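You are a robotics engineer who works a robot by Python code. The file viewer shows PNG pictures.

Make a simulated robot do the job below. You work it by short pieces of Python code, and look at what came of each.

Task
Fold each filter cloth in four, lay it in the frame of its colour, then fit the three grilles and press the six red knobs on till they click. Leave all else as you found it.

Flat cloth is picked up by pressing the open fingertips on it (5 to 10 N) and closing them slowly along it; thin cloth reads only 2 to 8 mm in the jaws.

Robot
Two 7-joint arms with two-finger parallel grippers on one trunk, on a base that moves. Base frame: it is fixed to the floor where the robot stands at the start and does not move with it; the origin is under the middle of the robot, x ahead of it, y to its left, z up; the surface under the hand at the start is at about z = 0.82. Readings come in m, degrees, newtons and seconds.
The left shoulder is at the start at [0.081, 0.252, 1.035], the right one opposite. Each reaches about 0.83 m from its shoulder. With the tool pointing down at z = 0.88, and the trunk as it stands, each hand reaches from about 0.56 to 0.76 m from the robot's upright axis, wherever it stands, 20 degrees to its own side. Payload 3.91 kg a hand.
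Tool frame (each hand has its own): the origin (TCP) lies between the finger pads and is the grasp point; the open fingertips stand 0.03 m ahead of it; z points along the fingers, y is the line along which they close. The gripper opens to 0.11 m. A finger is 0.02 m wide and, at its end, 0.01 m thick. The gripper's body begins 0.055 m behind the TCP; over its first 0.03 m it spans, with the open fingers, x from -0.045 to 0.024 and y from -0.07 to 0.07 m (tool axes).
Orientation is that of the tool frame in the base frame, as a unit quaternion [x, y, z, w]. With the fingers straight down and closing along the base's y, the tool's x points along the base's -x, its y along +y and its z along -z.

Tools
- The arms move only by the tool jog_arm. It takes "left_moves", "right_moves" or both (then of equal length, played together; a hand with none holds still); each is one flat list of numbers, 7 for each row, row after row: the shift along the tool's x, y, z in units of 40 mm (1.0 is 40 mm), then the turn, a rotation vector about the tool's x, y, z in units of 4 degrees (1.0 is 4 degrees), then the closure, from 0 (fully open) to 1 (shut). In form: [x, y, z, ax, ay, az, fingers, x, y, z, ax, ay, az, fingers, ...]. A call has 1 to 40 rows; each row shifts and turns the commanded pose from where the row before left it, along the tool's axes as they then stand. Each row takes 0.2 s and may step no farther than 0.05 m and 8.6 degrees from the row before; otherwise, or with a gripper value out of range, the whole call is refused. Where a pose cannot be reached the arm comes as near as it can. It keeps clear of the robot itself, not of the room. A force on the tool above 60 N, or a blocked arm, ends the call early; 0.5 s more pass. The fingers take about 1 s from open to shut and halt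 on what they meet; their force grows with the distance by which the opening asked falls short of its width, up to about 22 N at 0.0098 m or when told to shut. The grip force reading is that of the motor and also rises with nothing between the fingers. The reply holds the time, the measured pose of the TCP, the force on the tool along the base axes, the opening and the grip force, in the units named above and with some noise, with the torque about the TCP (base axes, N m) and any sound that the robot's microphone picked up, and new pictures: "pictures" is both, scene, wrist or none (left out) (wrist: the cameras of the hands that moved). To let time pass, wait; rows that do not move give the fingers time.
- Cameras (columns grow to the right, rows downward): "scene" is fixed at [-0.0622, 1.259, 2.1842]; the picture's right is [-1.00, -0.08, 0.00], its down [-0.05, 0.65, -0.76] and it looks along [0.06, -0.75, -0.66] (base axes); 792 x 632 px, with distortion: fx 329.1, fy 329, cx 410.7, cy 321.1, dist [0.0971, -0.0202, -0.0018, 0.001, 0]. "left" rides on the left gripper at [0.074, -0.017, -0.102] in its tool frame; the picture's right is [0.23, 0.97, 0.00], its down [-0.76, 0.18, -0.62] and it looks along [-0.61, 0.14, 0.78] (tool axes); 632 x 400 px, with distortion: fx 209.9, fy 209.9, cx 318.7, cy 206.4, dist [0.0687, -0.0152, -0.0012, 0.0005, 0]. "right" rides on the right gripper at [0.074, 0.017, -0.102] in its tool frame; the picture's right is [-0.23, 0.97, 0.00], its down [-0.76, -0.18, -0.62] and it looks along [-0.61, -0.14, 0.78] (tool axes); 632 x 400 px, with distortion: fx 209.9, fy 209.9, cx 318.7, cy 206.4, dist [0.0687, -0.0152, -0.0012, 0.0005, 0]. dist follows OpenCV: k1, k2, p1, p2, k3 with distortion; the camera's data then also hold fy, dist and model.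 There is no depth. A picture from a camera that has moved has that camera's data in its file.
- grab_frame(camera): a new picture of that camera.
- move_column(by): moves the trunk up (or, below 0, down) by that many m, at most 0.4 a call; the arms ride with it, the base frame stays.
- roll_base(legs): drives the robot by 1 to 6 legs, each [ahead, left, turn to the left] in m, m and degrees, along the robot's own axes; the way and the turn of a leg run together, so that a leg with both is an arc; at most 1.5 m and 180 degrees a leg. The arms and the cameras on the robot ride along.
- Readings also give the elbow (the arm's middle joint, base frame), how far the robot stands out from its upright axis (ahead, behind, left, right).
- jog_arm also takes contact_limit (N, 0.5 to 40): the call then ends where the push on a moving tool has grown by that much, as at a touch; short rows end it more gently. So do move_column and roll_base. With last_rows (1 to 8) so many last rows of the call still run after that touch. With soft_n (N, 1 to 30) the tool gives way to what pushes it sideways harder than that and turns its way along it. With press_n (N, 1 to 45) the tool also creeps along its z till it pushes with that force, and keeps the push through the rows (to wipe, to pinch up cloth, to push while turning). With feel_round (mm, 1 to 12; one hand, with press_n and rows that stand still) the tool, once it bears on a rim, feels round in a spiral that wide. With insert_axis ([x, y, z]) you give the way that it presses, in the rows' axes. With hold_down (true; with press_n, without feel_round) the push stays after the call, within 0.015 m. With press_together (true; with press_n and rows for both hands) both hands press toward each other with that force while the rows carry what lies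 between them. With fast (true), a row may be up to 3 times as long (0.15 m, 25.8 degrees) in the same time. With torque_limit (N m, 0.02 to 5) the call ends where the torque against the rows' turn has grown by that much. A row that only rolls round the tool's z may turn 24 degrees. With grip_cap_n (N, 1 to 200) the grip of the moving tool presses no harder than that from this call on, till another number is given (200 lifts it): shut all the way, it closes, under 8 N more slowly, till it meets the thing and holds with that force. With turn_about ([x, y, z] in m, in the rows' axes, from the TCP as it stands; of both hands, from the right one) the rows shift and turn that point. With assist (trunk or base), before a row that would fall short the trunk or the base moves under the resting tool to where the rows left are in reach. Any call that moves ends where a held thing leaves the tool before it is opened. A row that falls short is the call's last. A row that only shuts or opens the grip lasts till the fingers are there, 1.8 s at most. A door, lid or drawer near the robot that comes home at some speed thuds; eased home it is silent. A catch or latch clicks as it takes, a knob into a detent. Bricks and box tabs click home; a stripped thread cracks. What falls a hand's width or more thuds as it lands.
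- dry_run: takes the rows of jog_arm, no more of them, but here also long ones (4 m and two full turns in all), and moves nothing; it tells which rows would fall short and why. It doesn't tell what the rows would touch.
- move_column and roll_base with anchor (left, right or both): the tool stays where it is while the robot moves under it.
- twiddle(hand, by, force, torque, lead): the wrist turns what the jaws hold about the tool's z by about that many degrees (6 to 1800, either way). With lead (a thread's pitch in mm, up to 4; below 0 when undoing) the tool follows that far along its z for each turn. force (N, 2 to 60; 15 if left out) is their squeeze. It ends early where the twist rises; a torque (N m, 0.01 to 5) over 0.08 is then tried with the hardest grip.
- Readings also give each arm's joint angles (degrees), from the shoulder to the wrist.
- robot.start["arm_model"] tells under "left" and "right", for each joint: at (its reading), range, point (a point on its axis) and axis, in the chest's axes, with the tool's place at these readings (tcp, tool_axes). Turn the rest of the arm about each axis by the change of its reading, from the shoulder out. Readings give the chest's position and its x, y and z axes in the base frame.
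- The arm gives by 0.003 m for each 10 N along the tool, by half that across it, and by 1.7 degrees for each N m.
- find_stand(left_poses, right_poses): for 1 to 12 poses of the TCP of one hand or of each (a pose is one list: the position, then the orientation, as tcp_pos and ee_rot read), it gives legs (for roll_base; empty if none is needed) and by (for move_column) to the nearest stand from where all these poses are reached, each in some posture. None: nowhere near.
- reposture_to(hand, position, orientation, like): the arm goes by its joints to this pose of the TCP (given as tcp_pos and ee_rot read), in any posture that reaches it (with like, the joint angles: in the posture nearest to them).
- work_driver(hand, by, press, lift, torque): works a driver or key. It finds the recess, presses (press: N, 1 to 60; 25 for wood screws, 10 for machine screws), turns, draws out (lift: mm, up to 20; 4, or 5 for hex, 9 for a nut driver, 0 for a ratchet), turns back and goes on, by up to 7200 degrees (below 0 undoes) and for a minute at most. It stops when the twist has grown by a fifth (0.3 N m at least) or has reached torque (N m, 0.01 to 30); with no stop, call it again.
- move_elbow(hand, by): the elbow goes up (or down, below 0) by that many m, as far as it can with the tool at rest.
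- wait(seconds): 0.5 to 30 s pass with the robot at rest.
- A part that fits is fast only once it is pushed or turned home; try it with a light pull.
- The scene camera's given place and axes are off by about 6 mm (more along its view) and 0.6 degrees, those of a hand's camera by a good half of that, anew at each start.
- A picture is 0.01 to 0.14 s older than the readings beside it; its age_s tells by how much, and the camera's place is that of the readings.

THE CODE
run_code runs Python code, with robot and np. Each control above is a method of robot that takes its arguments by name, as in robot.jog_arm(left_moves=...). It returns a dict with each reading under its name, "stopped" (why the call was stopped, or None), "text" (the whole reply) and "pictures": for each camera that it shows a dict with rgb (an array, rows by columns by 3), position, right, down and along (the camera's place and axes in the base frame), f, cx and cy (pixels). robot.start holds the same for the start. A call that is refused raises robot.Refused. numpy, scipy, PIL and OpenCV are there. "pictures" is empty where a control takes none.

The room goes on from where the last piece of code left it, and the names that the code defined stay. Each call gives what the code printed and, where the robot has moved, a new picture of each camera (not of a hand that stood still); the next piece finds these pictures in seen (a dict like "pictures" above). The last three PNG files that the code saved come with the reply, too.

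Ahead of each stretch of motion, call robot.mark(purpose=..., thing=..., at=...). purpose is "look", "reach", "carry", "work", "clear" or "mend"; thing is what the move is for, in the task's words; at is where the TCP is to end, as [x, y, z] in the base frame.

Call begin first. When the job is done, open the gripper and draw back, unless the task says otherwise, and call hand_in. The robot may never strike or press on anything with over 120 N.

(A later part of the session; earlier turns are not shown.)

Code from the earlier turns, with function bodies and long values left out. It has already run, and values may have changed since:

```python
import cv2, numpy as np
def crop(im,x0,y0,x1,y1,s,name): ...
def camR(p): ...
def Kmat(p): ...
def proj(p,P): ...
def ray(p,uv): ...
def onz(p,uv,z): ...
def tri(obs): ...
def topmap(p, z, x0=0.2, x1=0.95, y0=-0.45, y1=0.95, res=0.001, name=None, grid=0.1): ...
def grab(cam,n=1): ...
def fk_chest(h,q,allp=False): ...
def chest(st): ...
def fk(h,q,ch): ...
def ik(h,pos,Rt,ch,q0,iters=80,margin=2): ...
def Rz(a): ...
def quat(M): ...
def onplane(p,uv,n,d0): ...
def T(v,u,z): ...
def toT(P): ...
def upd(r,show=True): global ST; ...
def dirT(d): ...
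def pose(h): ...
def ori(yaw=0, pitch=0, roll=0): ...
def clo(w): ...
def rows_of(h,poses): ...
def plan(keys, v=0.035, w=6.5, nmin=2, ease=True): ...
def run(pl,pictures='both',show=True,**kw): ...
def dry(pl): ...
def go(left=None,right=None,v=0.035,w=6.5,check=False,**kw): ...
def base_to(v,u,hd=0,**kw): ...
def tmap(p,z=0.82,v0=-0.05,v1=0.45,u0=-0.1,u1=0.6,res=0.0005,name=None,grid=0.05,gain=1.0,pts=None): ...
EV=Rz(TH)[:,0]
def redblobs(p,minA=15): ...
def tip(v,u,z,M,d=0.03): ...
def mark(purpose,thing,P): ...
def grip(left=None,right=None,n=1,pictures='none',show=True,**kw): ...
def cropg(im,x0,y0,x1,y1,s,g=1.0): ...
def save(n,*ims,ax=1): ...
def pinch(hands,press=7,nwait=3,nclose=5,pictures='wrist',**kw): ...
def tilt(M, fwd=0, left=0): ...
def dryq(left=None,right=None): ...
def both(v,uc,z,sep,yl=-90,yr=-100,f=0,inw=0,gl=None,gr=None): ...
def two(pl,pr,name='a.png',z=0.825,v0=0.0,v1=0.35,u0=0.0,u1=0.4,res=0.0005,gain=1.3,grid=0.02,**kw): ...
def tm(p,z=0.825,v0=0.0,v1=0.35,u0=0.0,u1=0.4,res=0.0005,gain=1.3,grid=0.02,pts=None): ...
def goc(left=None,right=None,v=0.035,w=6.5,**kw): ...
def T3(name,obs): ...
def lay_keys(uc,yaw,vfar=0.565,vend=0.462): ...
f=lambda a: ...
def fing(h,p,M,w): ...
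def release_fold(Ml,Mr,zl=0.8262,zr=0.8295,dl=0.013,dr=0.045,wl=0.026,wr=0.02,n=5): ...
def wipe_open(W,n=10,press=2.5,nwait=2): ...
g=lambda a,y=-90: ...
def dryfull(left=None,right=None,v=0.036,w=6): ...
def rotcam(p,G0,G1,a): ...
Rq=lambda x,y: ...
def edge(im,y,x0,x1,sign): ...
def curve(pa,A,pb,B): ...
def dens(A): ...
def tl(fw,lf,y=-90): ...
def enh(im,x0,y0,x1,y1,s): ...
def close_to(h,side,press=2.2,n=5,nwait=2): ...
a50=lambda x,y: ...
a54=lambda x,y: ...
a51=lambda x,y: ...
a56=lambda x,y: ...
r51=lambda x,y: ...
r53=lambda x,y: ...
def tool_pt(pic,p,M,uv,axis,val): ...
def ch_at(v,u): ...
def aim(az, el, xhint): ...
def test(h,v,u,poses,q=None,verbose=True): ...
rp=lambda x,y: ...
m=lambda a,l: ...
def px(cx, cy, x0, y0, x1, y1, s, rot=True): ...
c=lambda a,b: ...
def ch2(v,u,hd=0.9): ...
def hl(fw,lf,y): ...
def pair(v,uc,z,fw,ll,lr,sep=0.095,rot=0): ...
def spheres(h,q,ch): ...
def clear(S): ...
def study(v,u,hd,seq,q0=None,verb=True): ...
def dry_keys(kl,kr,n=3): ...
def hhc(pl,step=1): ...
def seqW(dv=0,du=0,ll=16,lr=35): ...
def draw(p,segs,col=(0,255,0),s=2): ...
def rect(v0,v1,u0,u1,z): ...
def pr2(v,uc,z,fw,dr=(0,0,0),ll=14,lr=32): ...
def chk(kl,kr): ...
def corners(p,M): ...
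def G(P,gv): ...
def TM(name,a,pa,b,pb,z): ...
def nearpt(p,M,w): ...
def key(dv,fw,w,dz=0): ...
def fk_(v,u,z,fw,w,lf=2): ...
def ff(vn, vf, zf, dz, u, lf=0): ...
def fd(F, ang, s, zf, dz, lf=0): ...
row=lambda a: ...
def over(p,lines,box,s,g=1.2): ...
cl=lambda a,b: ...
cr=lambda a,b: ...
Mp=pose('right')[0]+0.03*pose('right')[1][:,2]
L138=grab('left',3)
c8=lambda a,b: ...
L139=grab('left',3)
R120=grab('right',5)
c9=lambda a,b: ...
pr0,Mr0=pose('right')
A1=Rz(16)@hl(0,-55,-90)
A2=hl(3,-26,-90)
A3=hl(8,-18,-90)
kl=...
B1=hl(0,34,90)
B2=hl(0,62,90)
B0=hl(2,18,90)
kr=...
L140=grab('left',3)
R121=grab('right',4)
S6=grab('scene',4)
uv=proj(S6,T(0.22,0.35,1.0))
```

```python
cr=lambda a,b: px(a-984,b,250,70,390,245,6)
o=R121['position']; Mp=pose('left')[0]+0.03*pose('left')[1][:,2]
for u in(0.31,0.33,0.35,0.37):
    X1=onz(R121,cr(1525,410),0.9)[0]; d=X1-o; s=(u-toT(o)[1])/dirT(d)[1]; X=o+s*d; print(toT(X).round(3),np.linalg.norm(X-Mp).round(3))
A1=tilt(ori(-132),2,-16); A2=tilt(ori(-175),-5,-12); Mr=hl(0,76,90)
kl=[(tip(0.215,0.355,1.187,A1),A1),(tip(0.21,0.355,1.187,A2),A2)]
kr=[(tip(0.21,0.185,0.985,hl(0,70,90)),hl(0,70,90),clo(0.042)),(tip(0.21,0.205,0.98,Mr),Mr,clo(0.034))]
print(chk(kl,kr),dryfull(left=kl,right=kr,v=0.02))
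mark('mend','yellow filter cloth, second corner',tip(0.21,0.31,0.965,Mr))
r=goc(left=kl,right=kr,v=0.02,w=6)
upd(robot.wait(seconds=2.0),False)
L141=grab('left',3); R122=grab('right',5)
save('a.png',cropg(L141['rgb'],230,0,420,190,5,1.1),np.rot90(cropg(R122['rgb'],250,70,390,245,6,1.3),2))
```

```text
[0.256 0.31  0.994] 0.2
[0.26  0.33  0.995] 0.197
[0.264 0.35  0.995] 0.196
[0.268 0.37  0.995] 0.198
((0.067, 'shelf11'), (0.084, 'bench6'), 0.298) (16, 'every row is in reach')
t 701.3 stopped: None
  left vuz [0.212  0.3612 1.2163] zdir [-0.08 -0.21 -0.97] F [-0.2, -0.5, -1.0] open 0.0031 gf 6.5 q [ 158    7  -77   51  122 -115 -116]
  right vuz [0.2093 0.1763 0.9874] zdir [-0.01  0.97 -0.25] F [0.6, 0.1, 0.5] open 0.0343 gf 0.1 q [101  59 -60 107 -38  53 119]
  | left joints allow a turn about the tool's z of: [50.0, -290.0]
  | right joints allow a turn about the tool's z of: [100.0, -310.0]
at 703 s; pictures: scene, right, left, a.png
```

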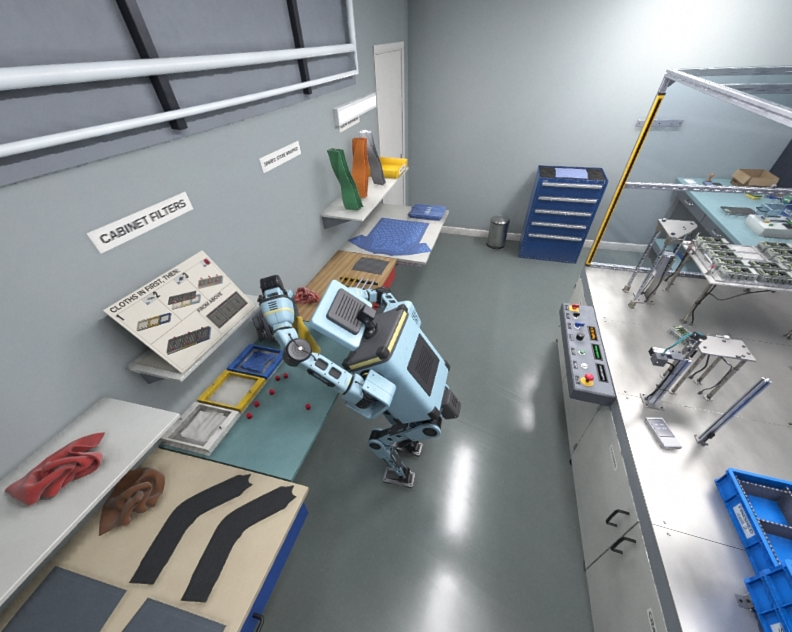

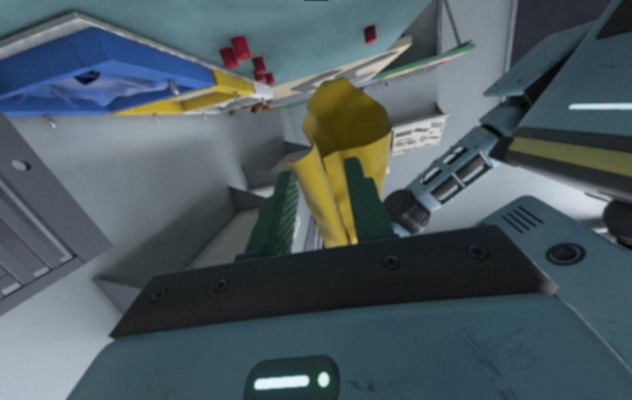

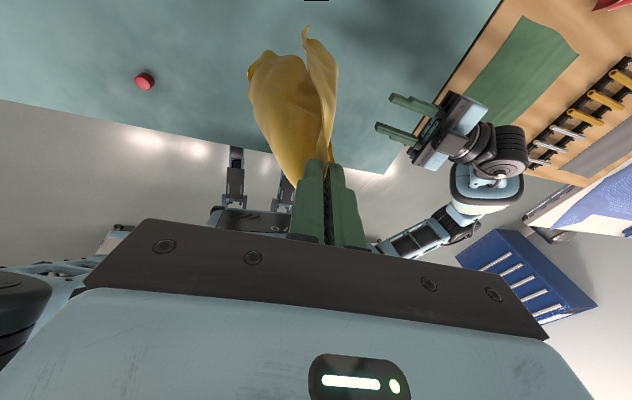

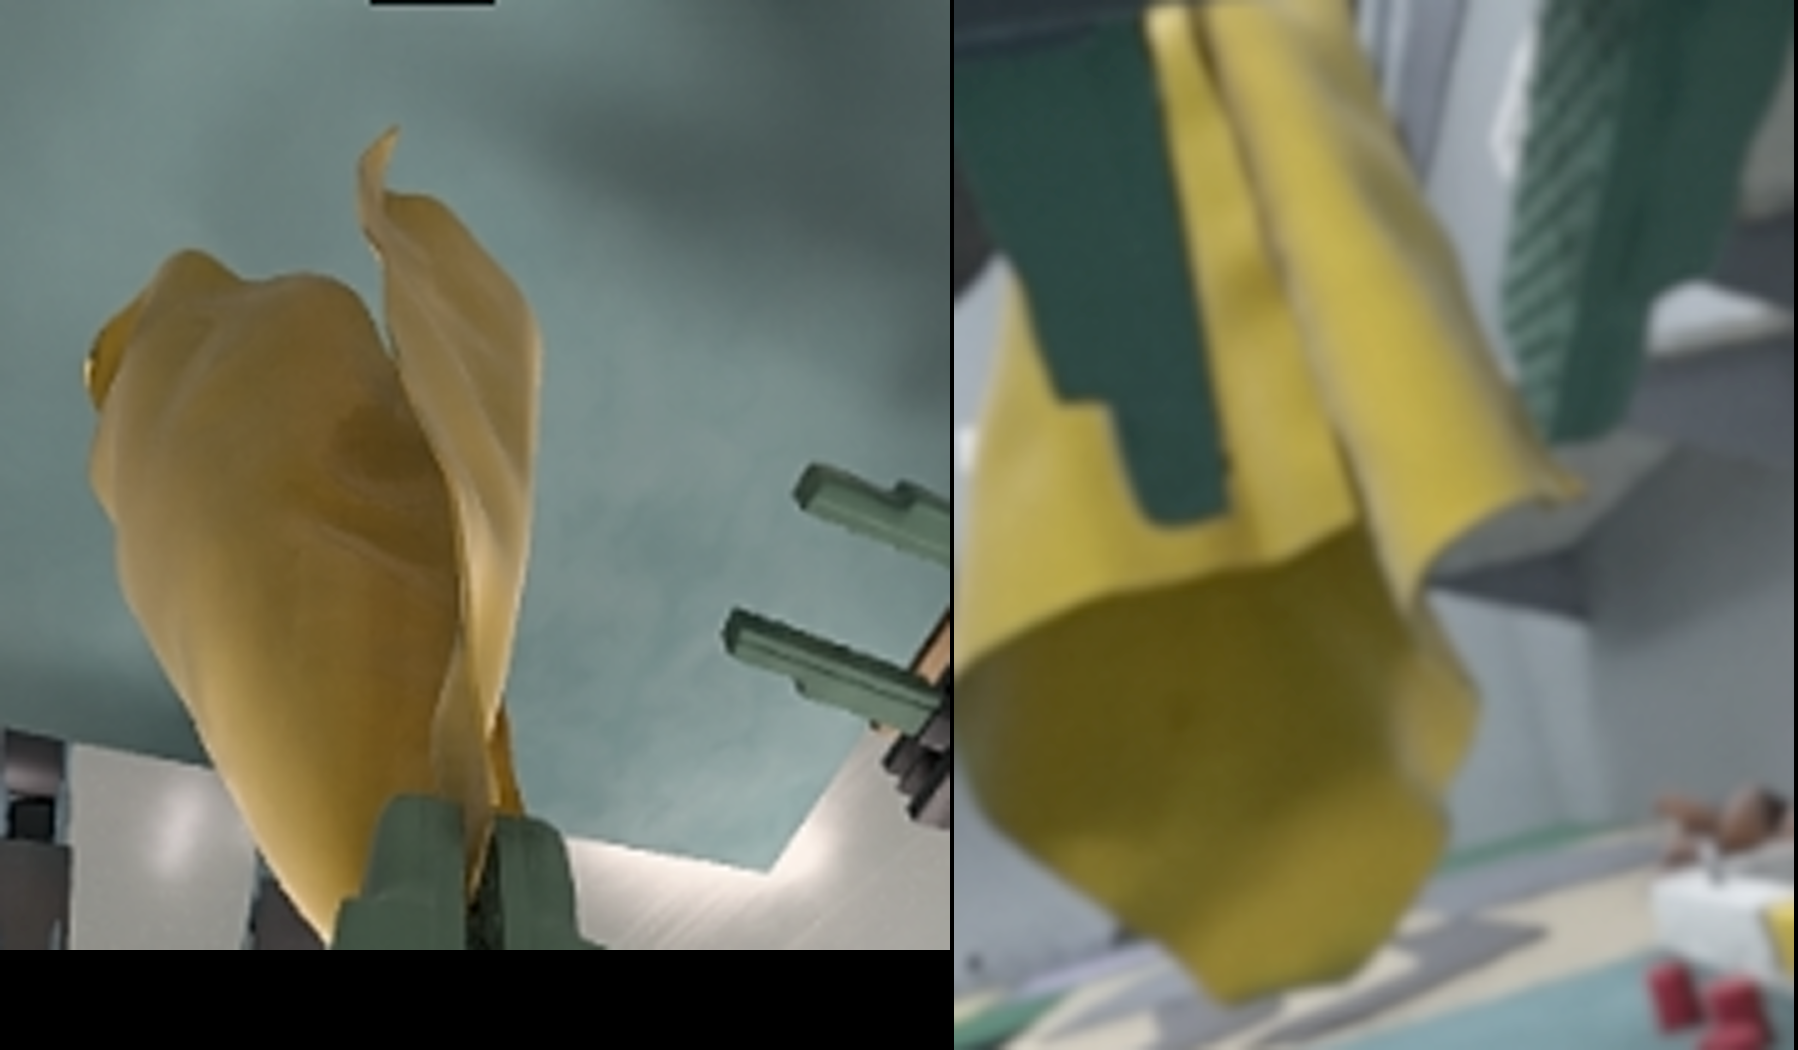

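```python
cr=lambda a,b: px(a-954,b,250,70,390,245,6); cl=lambda a,b: px(a,b,230,0,420,190,5,False)
Mp=pose('left')[0]+0.03*pose('left')[1][:,2]; print(toT(Mp))
o=R122['position']; print(toT(o))
for nm,b in[('D?',(1355,520)),('near edge',(958,680))]:
  for u in(0.29,0.31,0.33,0.35,0.37):
    X1=onz(R122,cr(*b),0.9)[0]; d=X1-o; s=(u-toT(o)[1])/dirT(d)[1]; X=o+s*d; print(nm,toT(X).round(3),np.linalg.norm(X-Mp).round(3),((proj(L141,X)-[230,0])*5).round())
for nm,a,b in[('P',(395,128),(1585,490)),('P base',(362,190),(1545,490)),('lobe',(540,345),(1410,600)),('lobe2',(435,198),(1440,565)),('bottom',(88,370),(1230,1003))]:
    X=T3(nm,[(L141,cl(*a)),(R122,cr(*b))]); print('   dist',np.linalg.norm(X-Mp).round(3))
save('a.png',np.rot90(cropg(R122['rgb'],270,70,400,200,8,1.2),2))
```

```text
[0.2099 0.355  1.1868]
[0.1925 0.0587 0.9402]
D? [0.211 0.29  0.985] 0.212 [531. 473.]
D? [0.212 0.31  0.988] 0.203 [471. 451.]
D? [0.214 0.33  0.992] 0.196 [407. 429.]
D? [0.215 0.35  0.996] 0.191 [337. 403.]
D? [0.217 0.37  1.   ] 0.188 [262. 376.]
near edge [0.14  0.29  0.973] 0.234 [446. 680.]
near edge [0.135 0.31  0.976] 0.228 [388. 684.]
near edge [0.13  0.33  0.979] 0.224 [328. 688.]
near edge [0.126 0.35  0.982] 0.222 [265. 692.]
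near edge [0.121 0.37  0.984] 0.221 [201. 696.]
P [0.2693 0.3501 0.9917] [[np.float64(0.0), np.float64(0.0)], [np.float64(0.0), np.float64(-0.0)]]
   dist 0.204
P base [0.2592 0.3546 0.9945] [[np.float64(0.8), np.float64(-1.9)], [np.float64(1.3), np.float64(-0.2)]]
   dist 0.198
lobe [0.2274 0.295  0.9683] [[np.float64(-2.9), np.float64(7.9)], [np.float64(-8.9), np.float64(0.8)]]
   dist 0.227
lobe2 [0.2448 0.3366 0.9795] [[np.float64(-4.7), np.float64(14.1)], [np.float64(-11.1), np.float64(1.8)]]
   dist 0.211
bottom [0.1732 0.4114 0.9038] [[np.float64(-0.1), np.float64(4.3)], [np.float64(-4.1), np.float64(-0.2)]]
   dist 0.291
at 703 s; pictures: a.png
```

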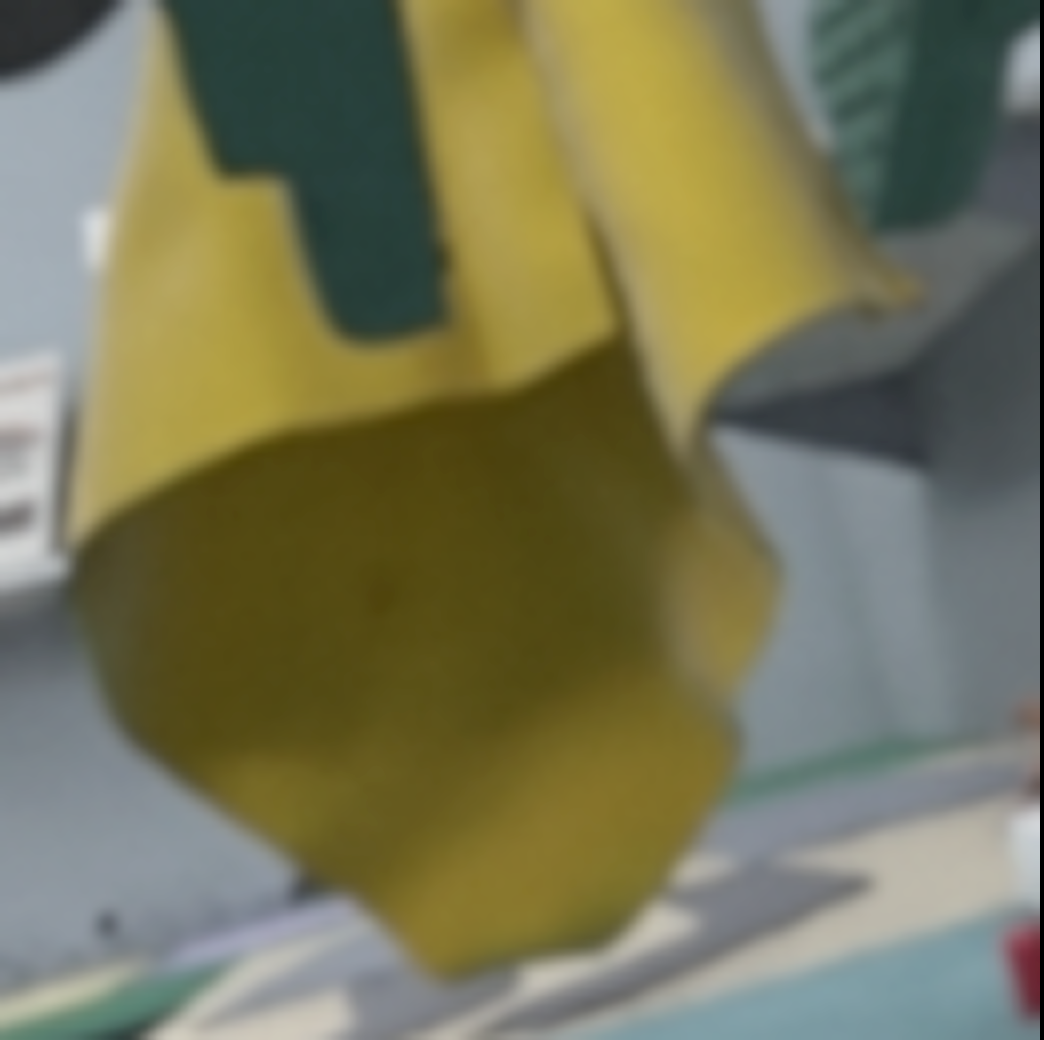

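```python
ok=False
for vg,lf in[(0.235,-12),(0.25,-15),(0.265,-18)]:
    Ms=[tilt(ori(y),fw,lf) for y,fw in[(-115,0),(-55,2),(5,3),(70,3)]]
    kl=[(tip(v,0.36,1.187,Mx),Mx) for v,Mx in zip((0.22,vg,vg,vg),Ms)]
    t=dryfull(left=kl,v=0.02,w=8); print(vg,chk(kl,[(None,)]*4),t[0],t[1][:150])
    if t[1].startswith('every'): ok=True; break
if ok:
    mark('mend','yellow filter cloth, second corner',kl[-1][0])
    r=goc(left=kl,v=0.02,w=8)
    upd(robot.wait(seconds=2.5),False)
    L142=grab('left',3); R123=grab('right',5)
    save('a.png',cropg(L142['rgb'],230,0,420,190,5,1.1),np.rot90(cropg(R123['rgb'],250,70,390,245,6,1.3),2))
```

```text
0.235 ((0.067, 'shelf11'), (0.088, 'bench6'), 0.297) 33 every row is in reach
t 710.4 stopped: None
  left vuz [0.2338 0.3665 1.2165] zdir [ 0.05 -0.2  -0.98] F [-0.1, -0.2, -0.5] open 0.0031 gf 6.1 q [ 167    8  -95   52  130 -104  122]
  right vuz [0.2096 0.1763 0.9873] zdir [-0.    0.97 -0.25] F [0.2, -0.1, -0.1] open 0.0343 gf 0.1 q [101  59 -60 107 -38  53 119]
  | left joints allow a turn about the tool's z of: [300.0, -50.0]
at 714 s; pictures: scene, left, a.png
```

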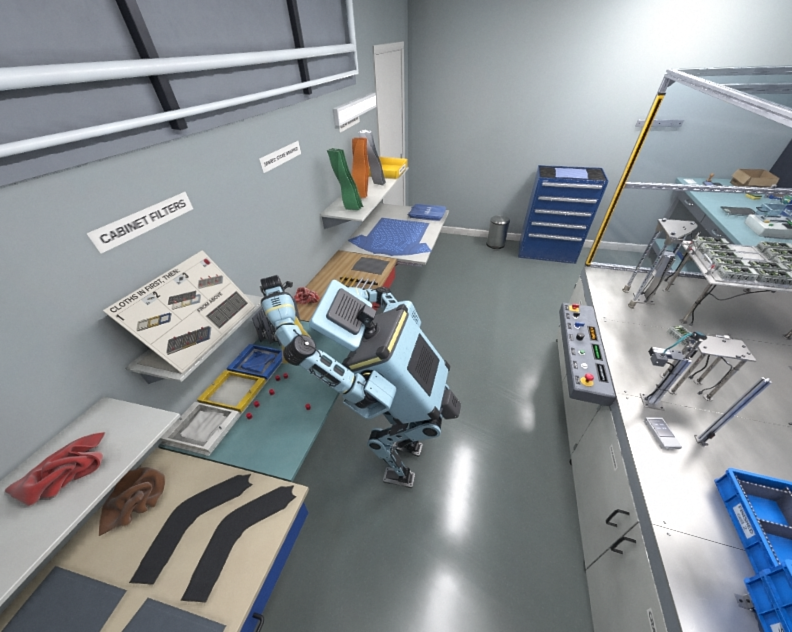

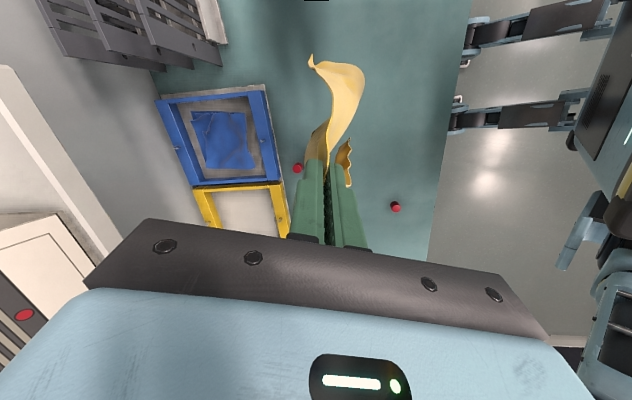

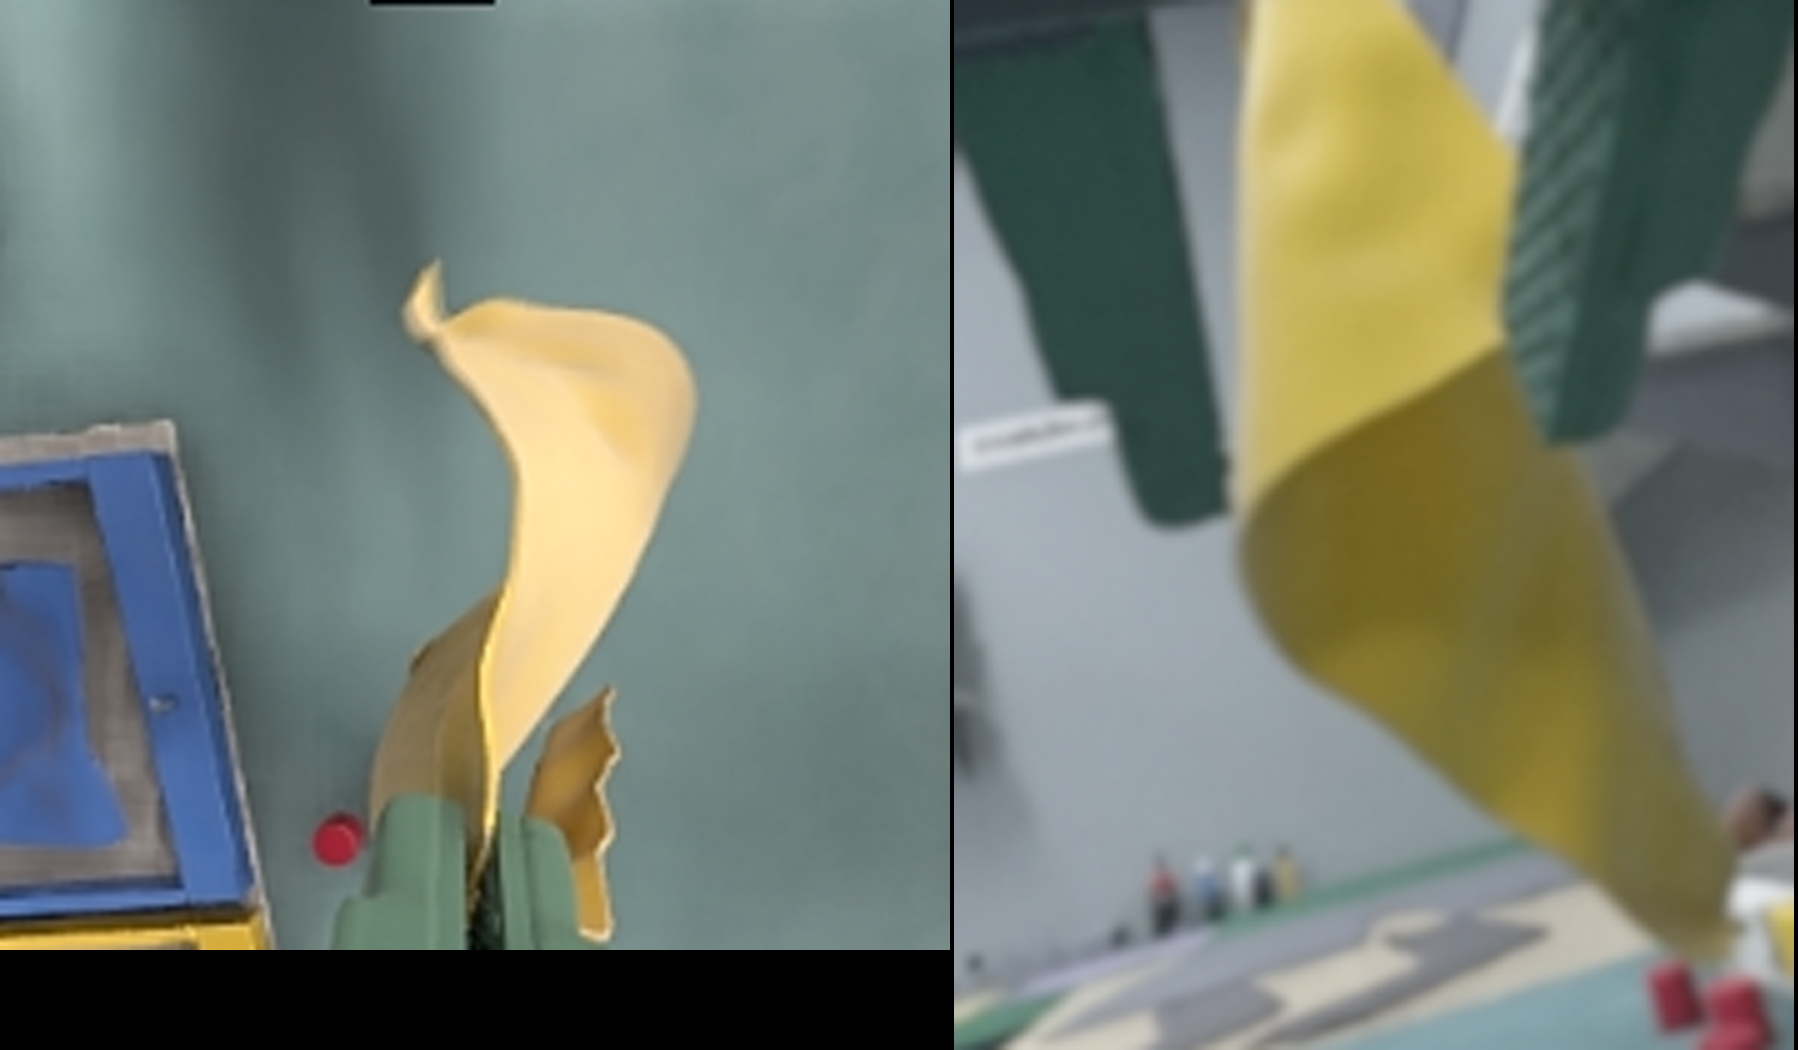

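```python
Mp=pose('left')[0]+0.03*pose('left')[1][:,2]; pl0,Ml0=pose('left')
def onsph(p,uv,C,rad):
    o=p['position']; d=onz(p,uv,0.9)[0]-o; d/=np.linalg.norm(d); b=d@(o-C); s=-b+np.sqrt(b*b-((o-C)@(o-C)-rad*rad)); return o+s*d
XP=onsph(L142,cl(438,262),Mp,0.204); XB=onsph(L142,cl(425,330),Mp,0.2); XL=onsph(L142,cl(600,312),Mp,0.215); print(toT(XP),toT(XB),toT(XL),proj(R123,XP))
Q=Rz(-50); Mn=Q@Ml0; Cn=T(0.225,0.355,1.187); XP2=toT(Cn+Q@(XP-Mp)); print(XP2,toT(Cn+Q@(XB-Mp)),toT(Cn+Q@(XL-Mp)))
kl=[(Cn-0.03*Mn[:,2],Mn)]; kr=[(tip(XP2[0]+0.003,XP2[1]-0.065,XP2[2]+0.018,Mr),Mr,clo(0.04))]
print(chk(kl,kr),dryfull(left=kl,right=kr,v=0.015,w=5))
mark('mend','yellow filter cloth, second corner',tip(XP2[0],XP2[1]+0.02,XP2[2]+0.008,Mr))
r=goc(left=kl,right=kr,v=0.015,w=5)
upd(robot.wait(seconds=2.0),False)
L143=grab('left',3); R124=grab('right',5)
save('a.png',cropg(L143['rgb'],260,0,400,140,7,1.0),np.rot90(cropg(R124['rgb'],250,70,390,245,6,1.3),2))
```

```text
[0.2409 0.2639 1.0078] [0.2459 0.2766 1.0061] [0.2012 0.2768 0.9923] [298.0153 190.9813]
[0.1546 0.2886 1.0074] [0.1675 0.293  1.0057] [0.1389 0.3274 0.9919]
((0.085, 'shelf10'), (0.09, 'bench6'), 0.254) (12, 'every row is in reach')
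t 717.2 stopped: None
  left vuz [0.2292 0.3601 1.2168] zdir [-0.13 -0.17 -0.98] F [-0.3, 0.0, -0.7] open 0.0031 gf 6.3 q [ 164    0  -96   37  135 -116   68]
  right vuz [0.1578 0.1942 1.0326] zdir [-0.    0.97 -0.24] F [0.6, 0.1, 0.3] open 0.0405 gf 0.1 q [106  63 -59 119 -39  47 129]
  | left joints allow a turn about the tool's z of: [240.0, -10.0]
  | right joints allow a turn about the tool's z of: [90.0, -330.0]
at 720 s; pictures: scene, right, left, a.png
```

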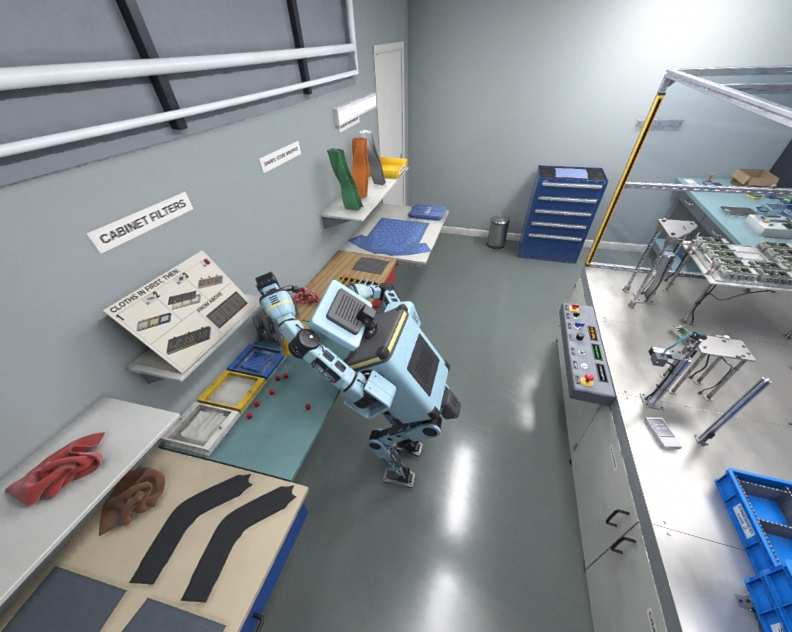

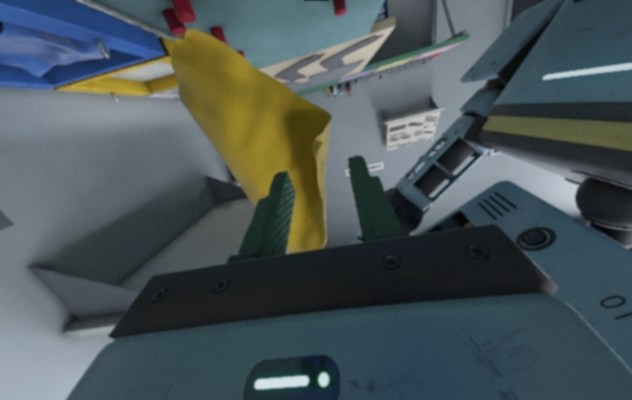

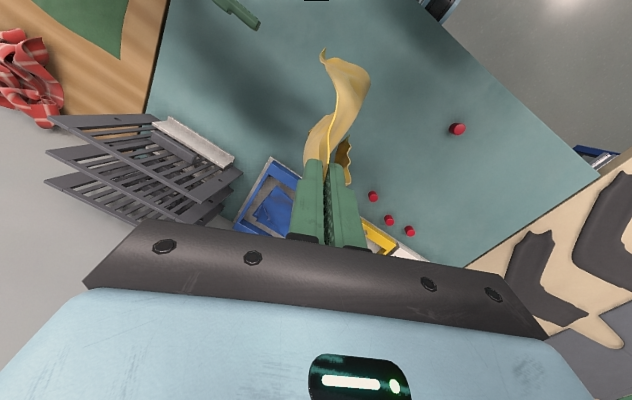

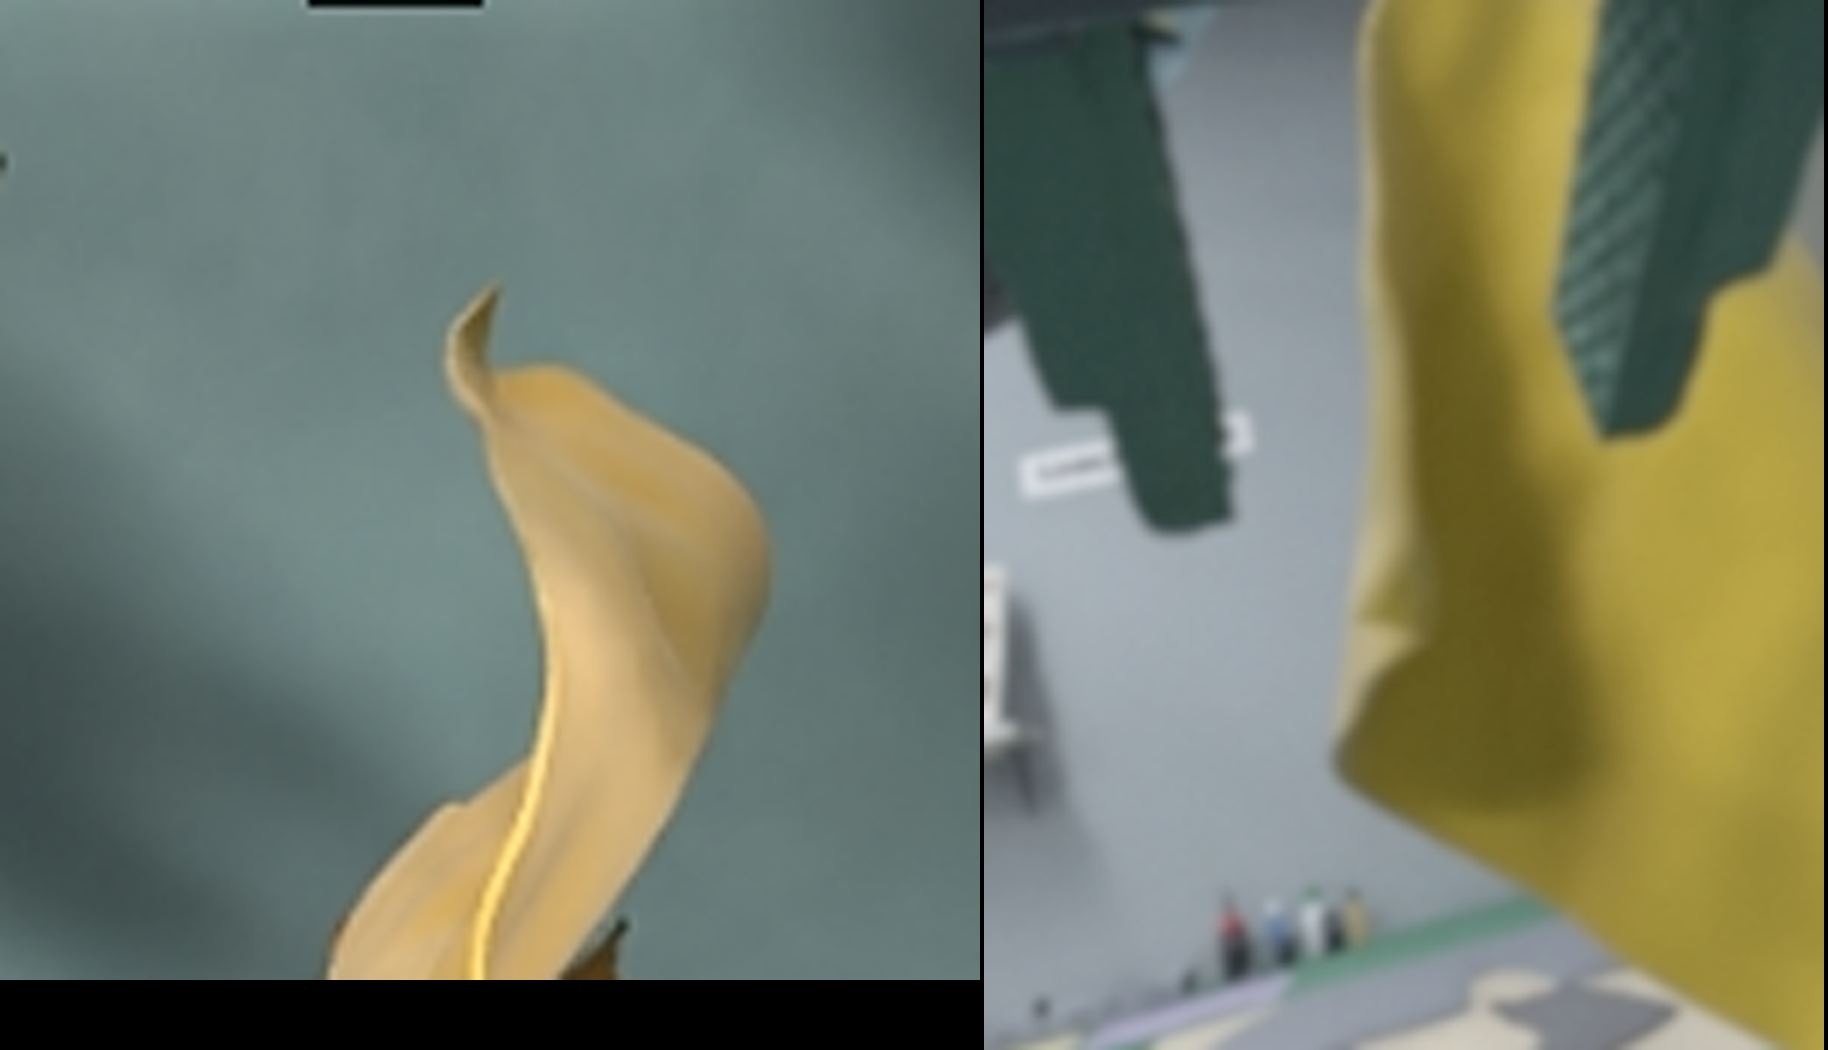

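```python
cl=lambda a,b: px(a,b,260,0,400,140,7,False); cr=lambda a,b: px(a-984,b,250,70,390,245,6)
Xa=T3('tip',[(L143,cl(500,286)),(R124,cr(1353,622))]); Xb=T3('hook base',[(L143,cl(448,355)),(R124,cr(1428,625))]); Xc=T3('lobe',[(L143,cl(760,520)),(R124,cr(1338,768))])
a=toT(Xa); b=toT(Xb)
P=tip((a[0]+b[0])/2+0.001,min(a[1],b[1])+0.024,a[2]+0.006,Mr); print(toT(P+0.03*Mr[:,2]))
pm=P-0.035*Mr[:,2]
mark('mend','yellow filter cloth, second corner',P)
r=goc(right=[(pm,Mr,clo(0.036)),(P,Mr,clo(0.034))],v=[0.016,0.009])
L144=grab('left',2); R125=grab('right',4)
save('a.png',cropg(L144['rgb'],260,0,400,140,7,1.0),np.rot90(cropg(R125['rgb'],260,100,380,245,7,1.4),2))
```

```text
tip [0.1433 0.2974 1.0141] [[np.float64(-3.0), np.float64(5.8)], [np.float64(6.1), np.float64(-0.6)]]
hook base [0.1551 0.2943 1.0103] [[np.float64(-3.1), np.float64(5.2)], [np.float64(6.2), np.float64(-0.9)]]
lobe [0.1394 0.3556 0.9949] [[np.float64(-2.0), np.float64(3.0)], [np.float64(3.1), np.float64(-0.3)]]
[0.1502 0.3183 1.0201]
t 722.3 stopped: None
  left vuz [0.2291 0.3601 1.2167] zdir [-0.13 -0.17 -0.98] F [-0.2, -0.2, -0.5] open 0.0031 gf 6.5 q [ 164    0  -96   37  135 -116   68]
  right vuz [0.1507 0.2887 1.0277] zdir [-0.    0.97 -0.24] F [0.1, 0.1, 0.2] open 0.034 gf 0.1 q [113  50 -69 121 -53  34 144]
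  | right joints allow a turn about the tool's z of: [110.0, -330.0]
at 723 s; pictures: scene, right, a.png
```

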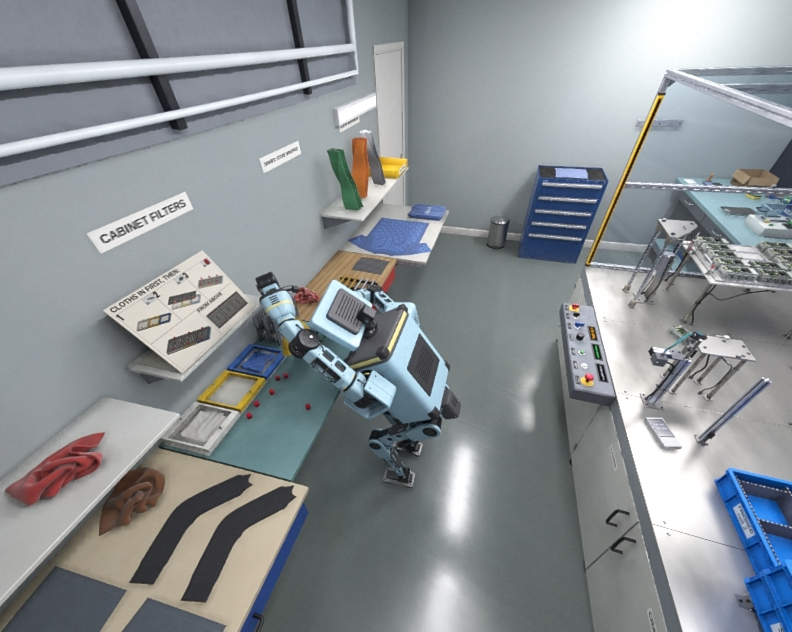

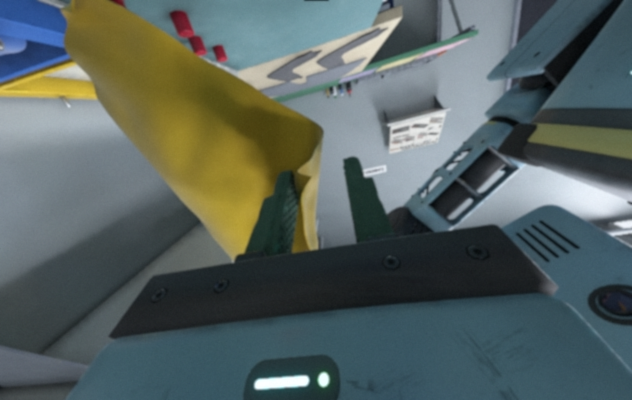

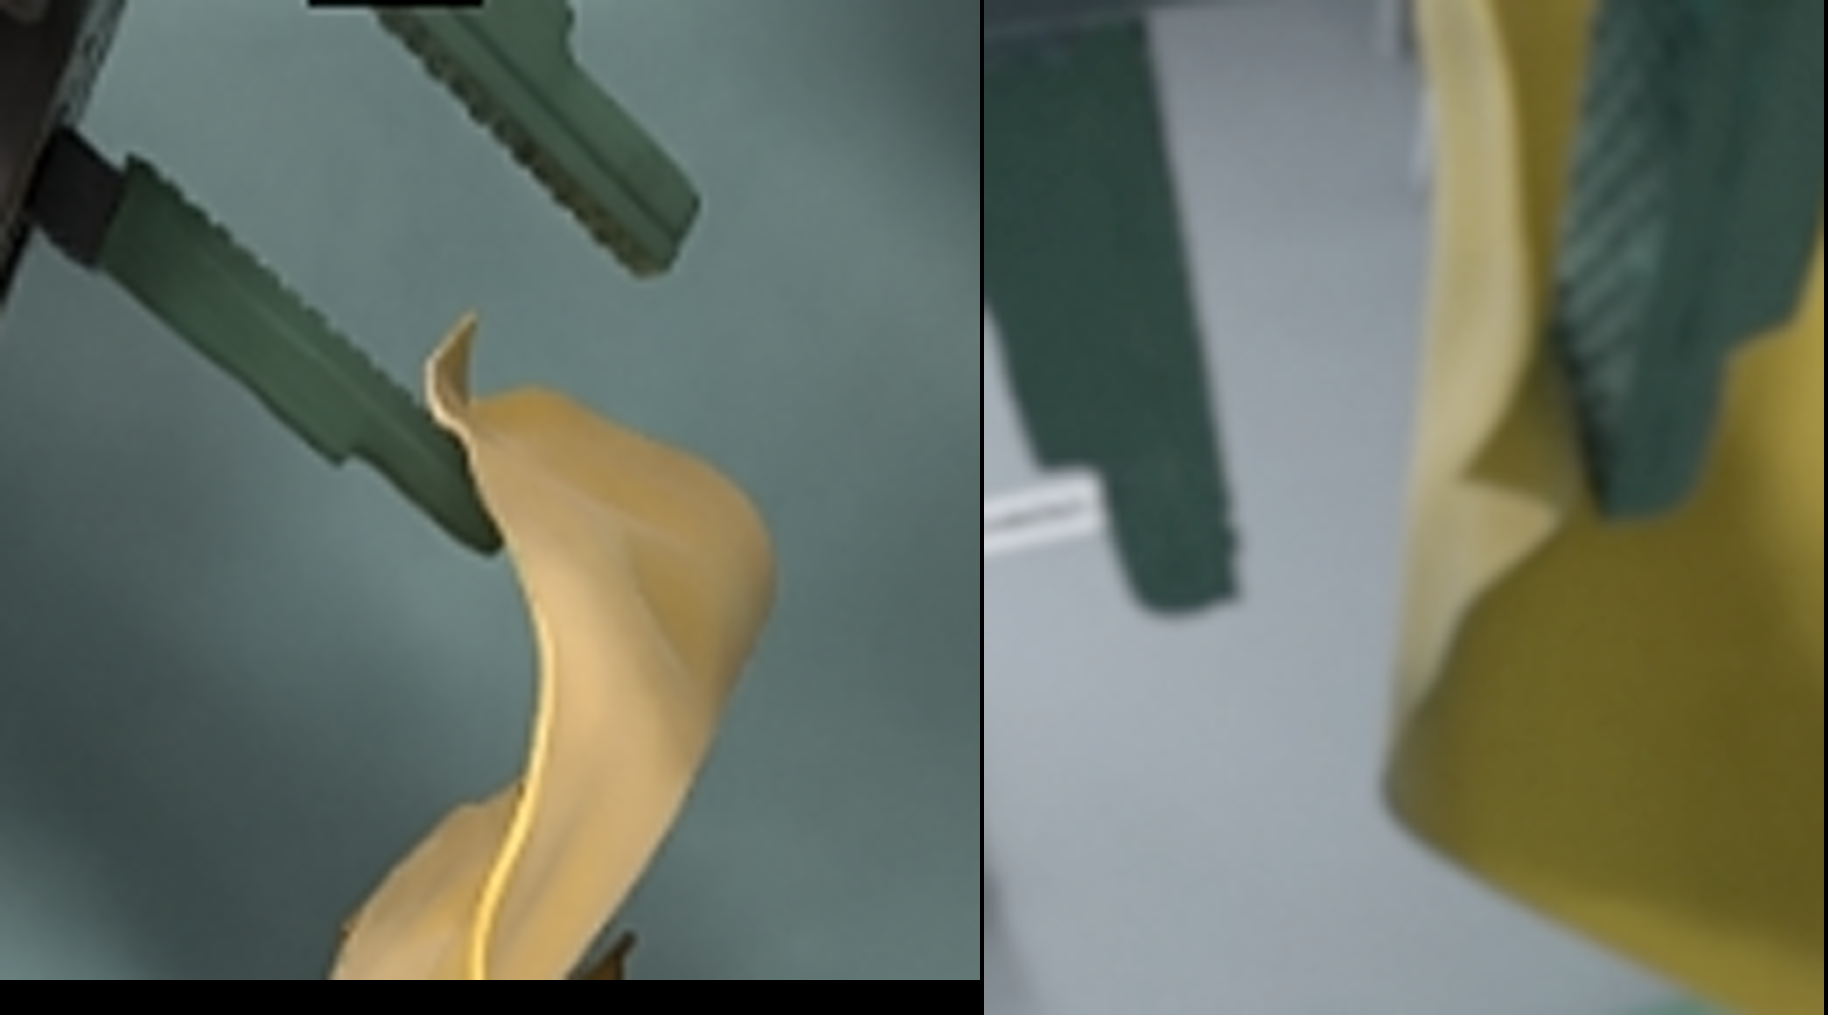

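```python
pR,MR=pose('right')
P=pR-0.011*MR[:,2]+EV*0.005
mark('mend','yellow filter cloth, second corner',P)
r=goc(right=[(pR+EV*0.005-0.001*MR[:,2],Mr,clo(0.016)),(P,Mr,clo(0.004))],v=[0.002,0.003],show=False,pictures='none')
r=grip(right=1.0)
L145=grab('left',2); R126=grab('right',4)
save('a.png',cropg(L145['rgb'],260,0,400,140,7,1.0),np.rot90(cropg(R126['rgb'],260,100,380,245,7,1.4),2))
Mq=pose('right')[0]+0.03*pose('right')[1][:,2]; Mp=pose('left')[0]+0.03*pose('left')[1][:,2]; print(np.linalg.norm(Mp-Mq))
```

```text
t 725.4 stopped: None
  left vuz [0.2291 0.3601 1.2167] zdir [-0.13 -0.17 -0.98] F [-0.1, -0.1, -0.6] open 0.0031 gf 7.0 q [ 164    0  -96   37  135 -116   68]
  right vuz [0.156  0.2778 1.0305] zdir [ 0.    0.97 -0.24] F [0.5, 0.4, 0.1] open 0.002 gf 22.3 q [112  52 -67 120 -51  36 142]
  | right joints allow a turn about the tool's z of: [110.0, -330.0]
0.18442217575071143
at 726 s; pictures: scene, right, a.png
```

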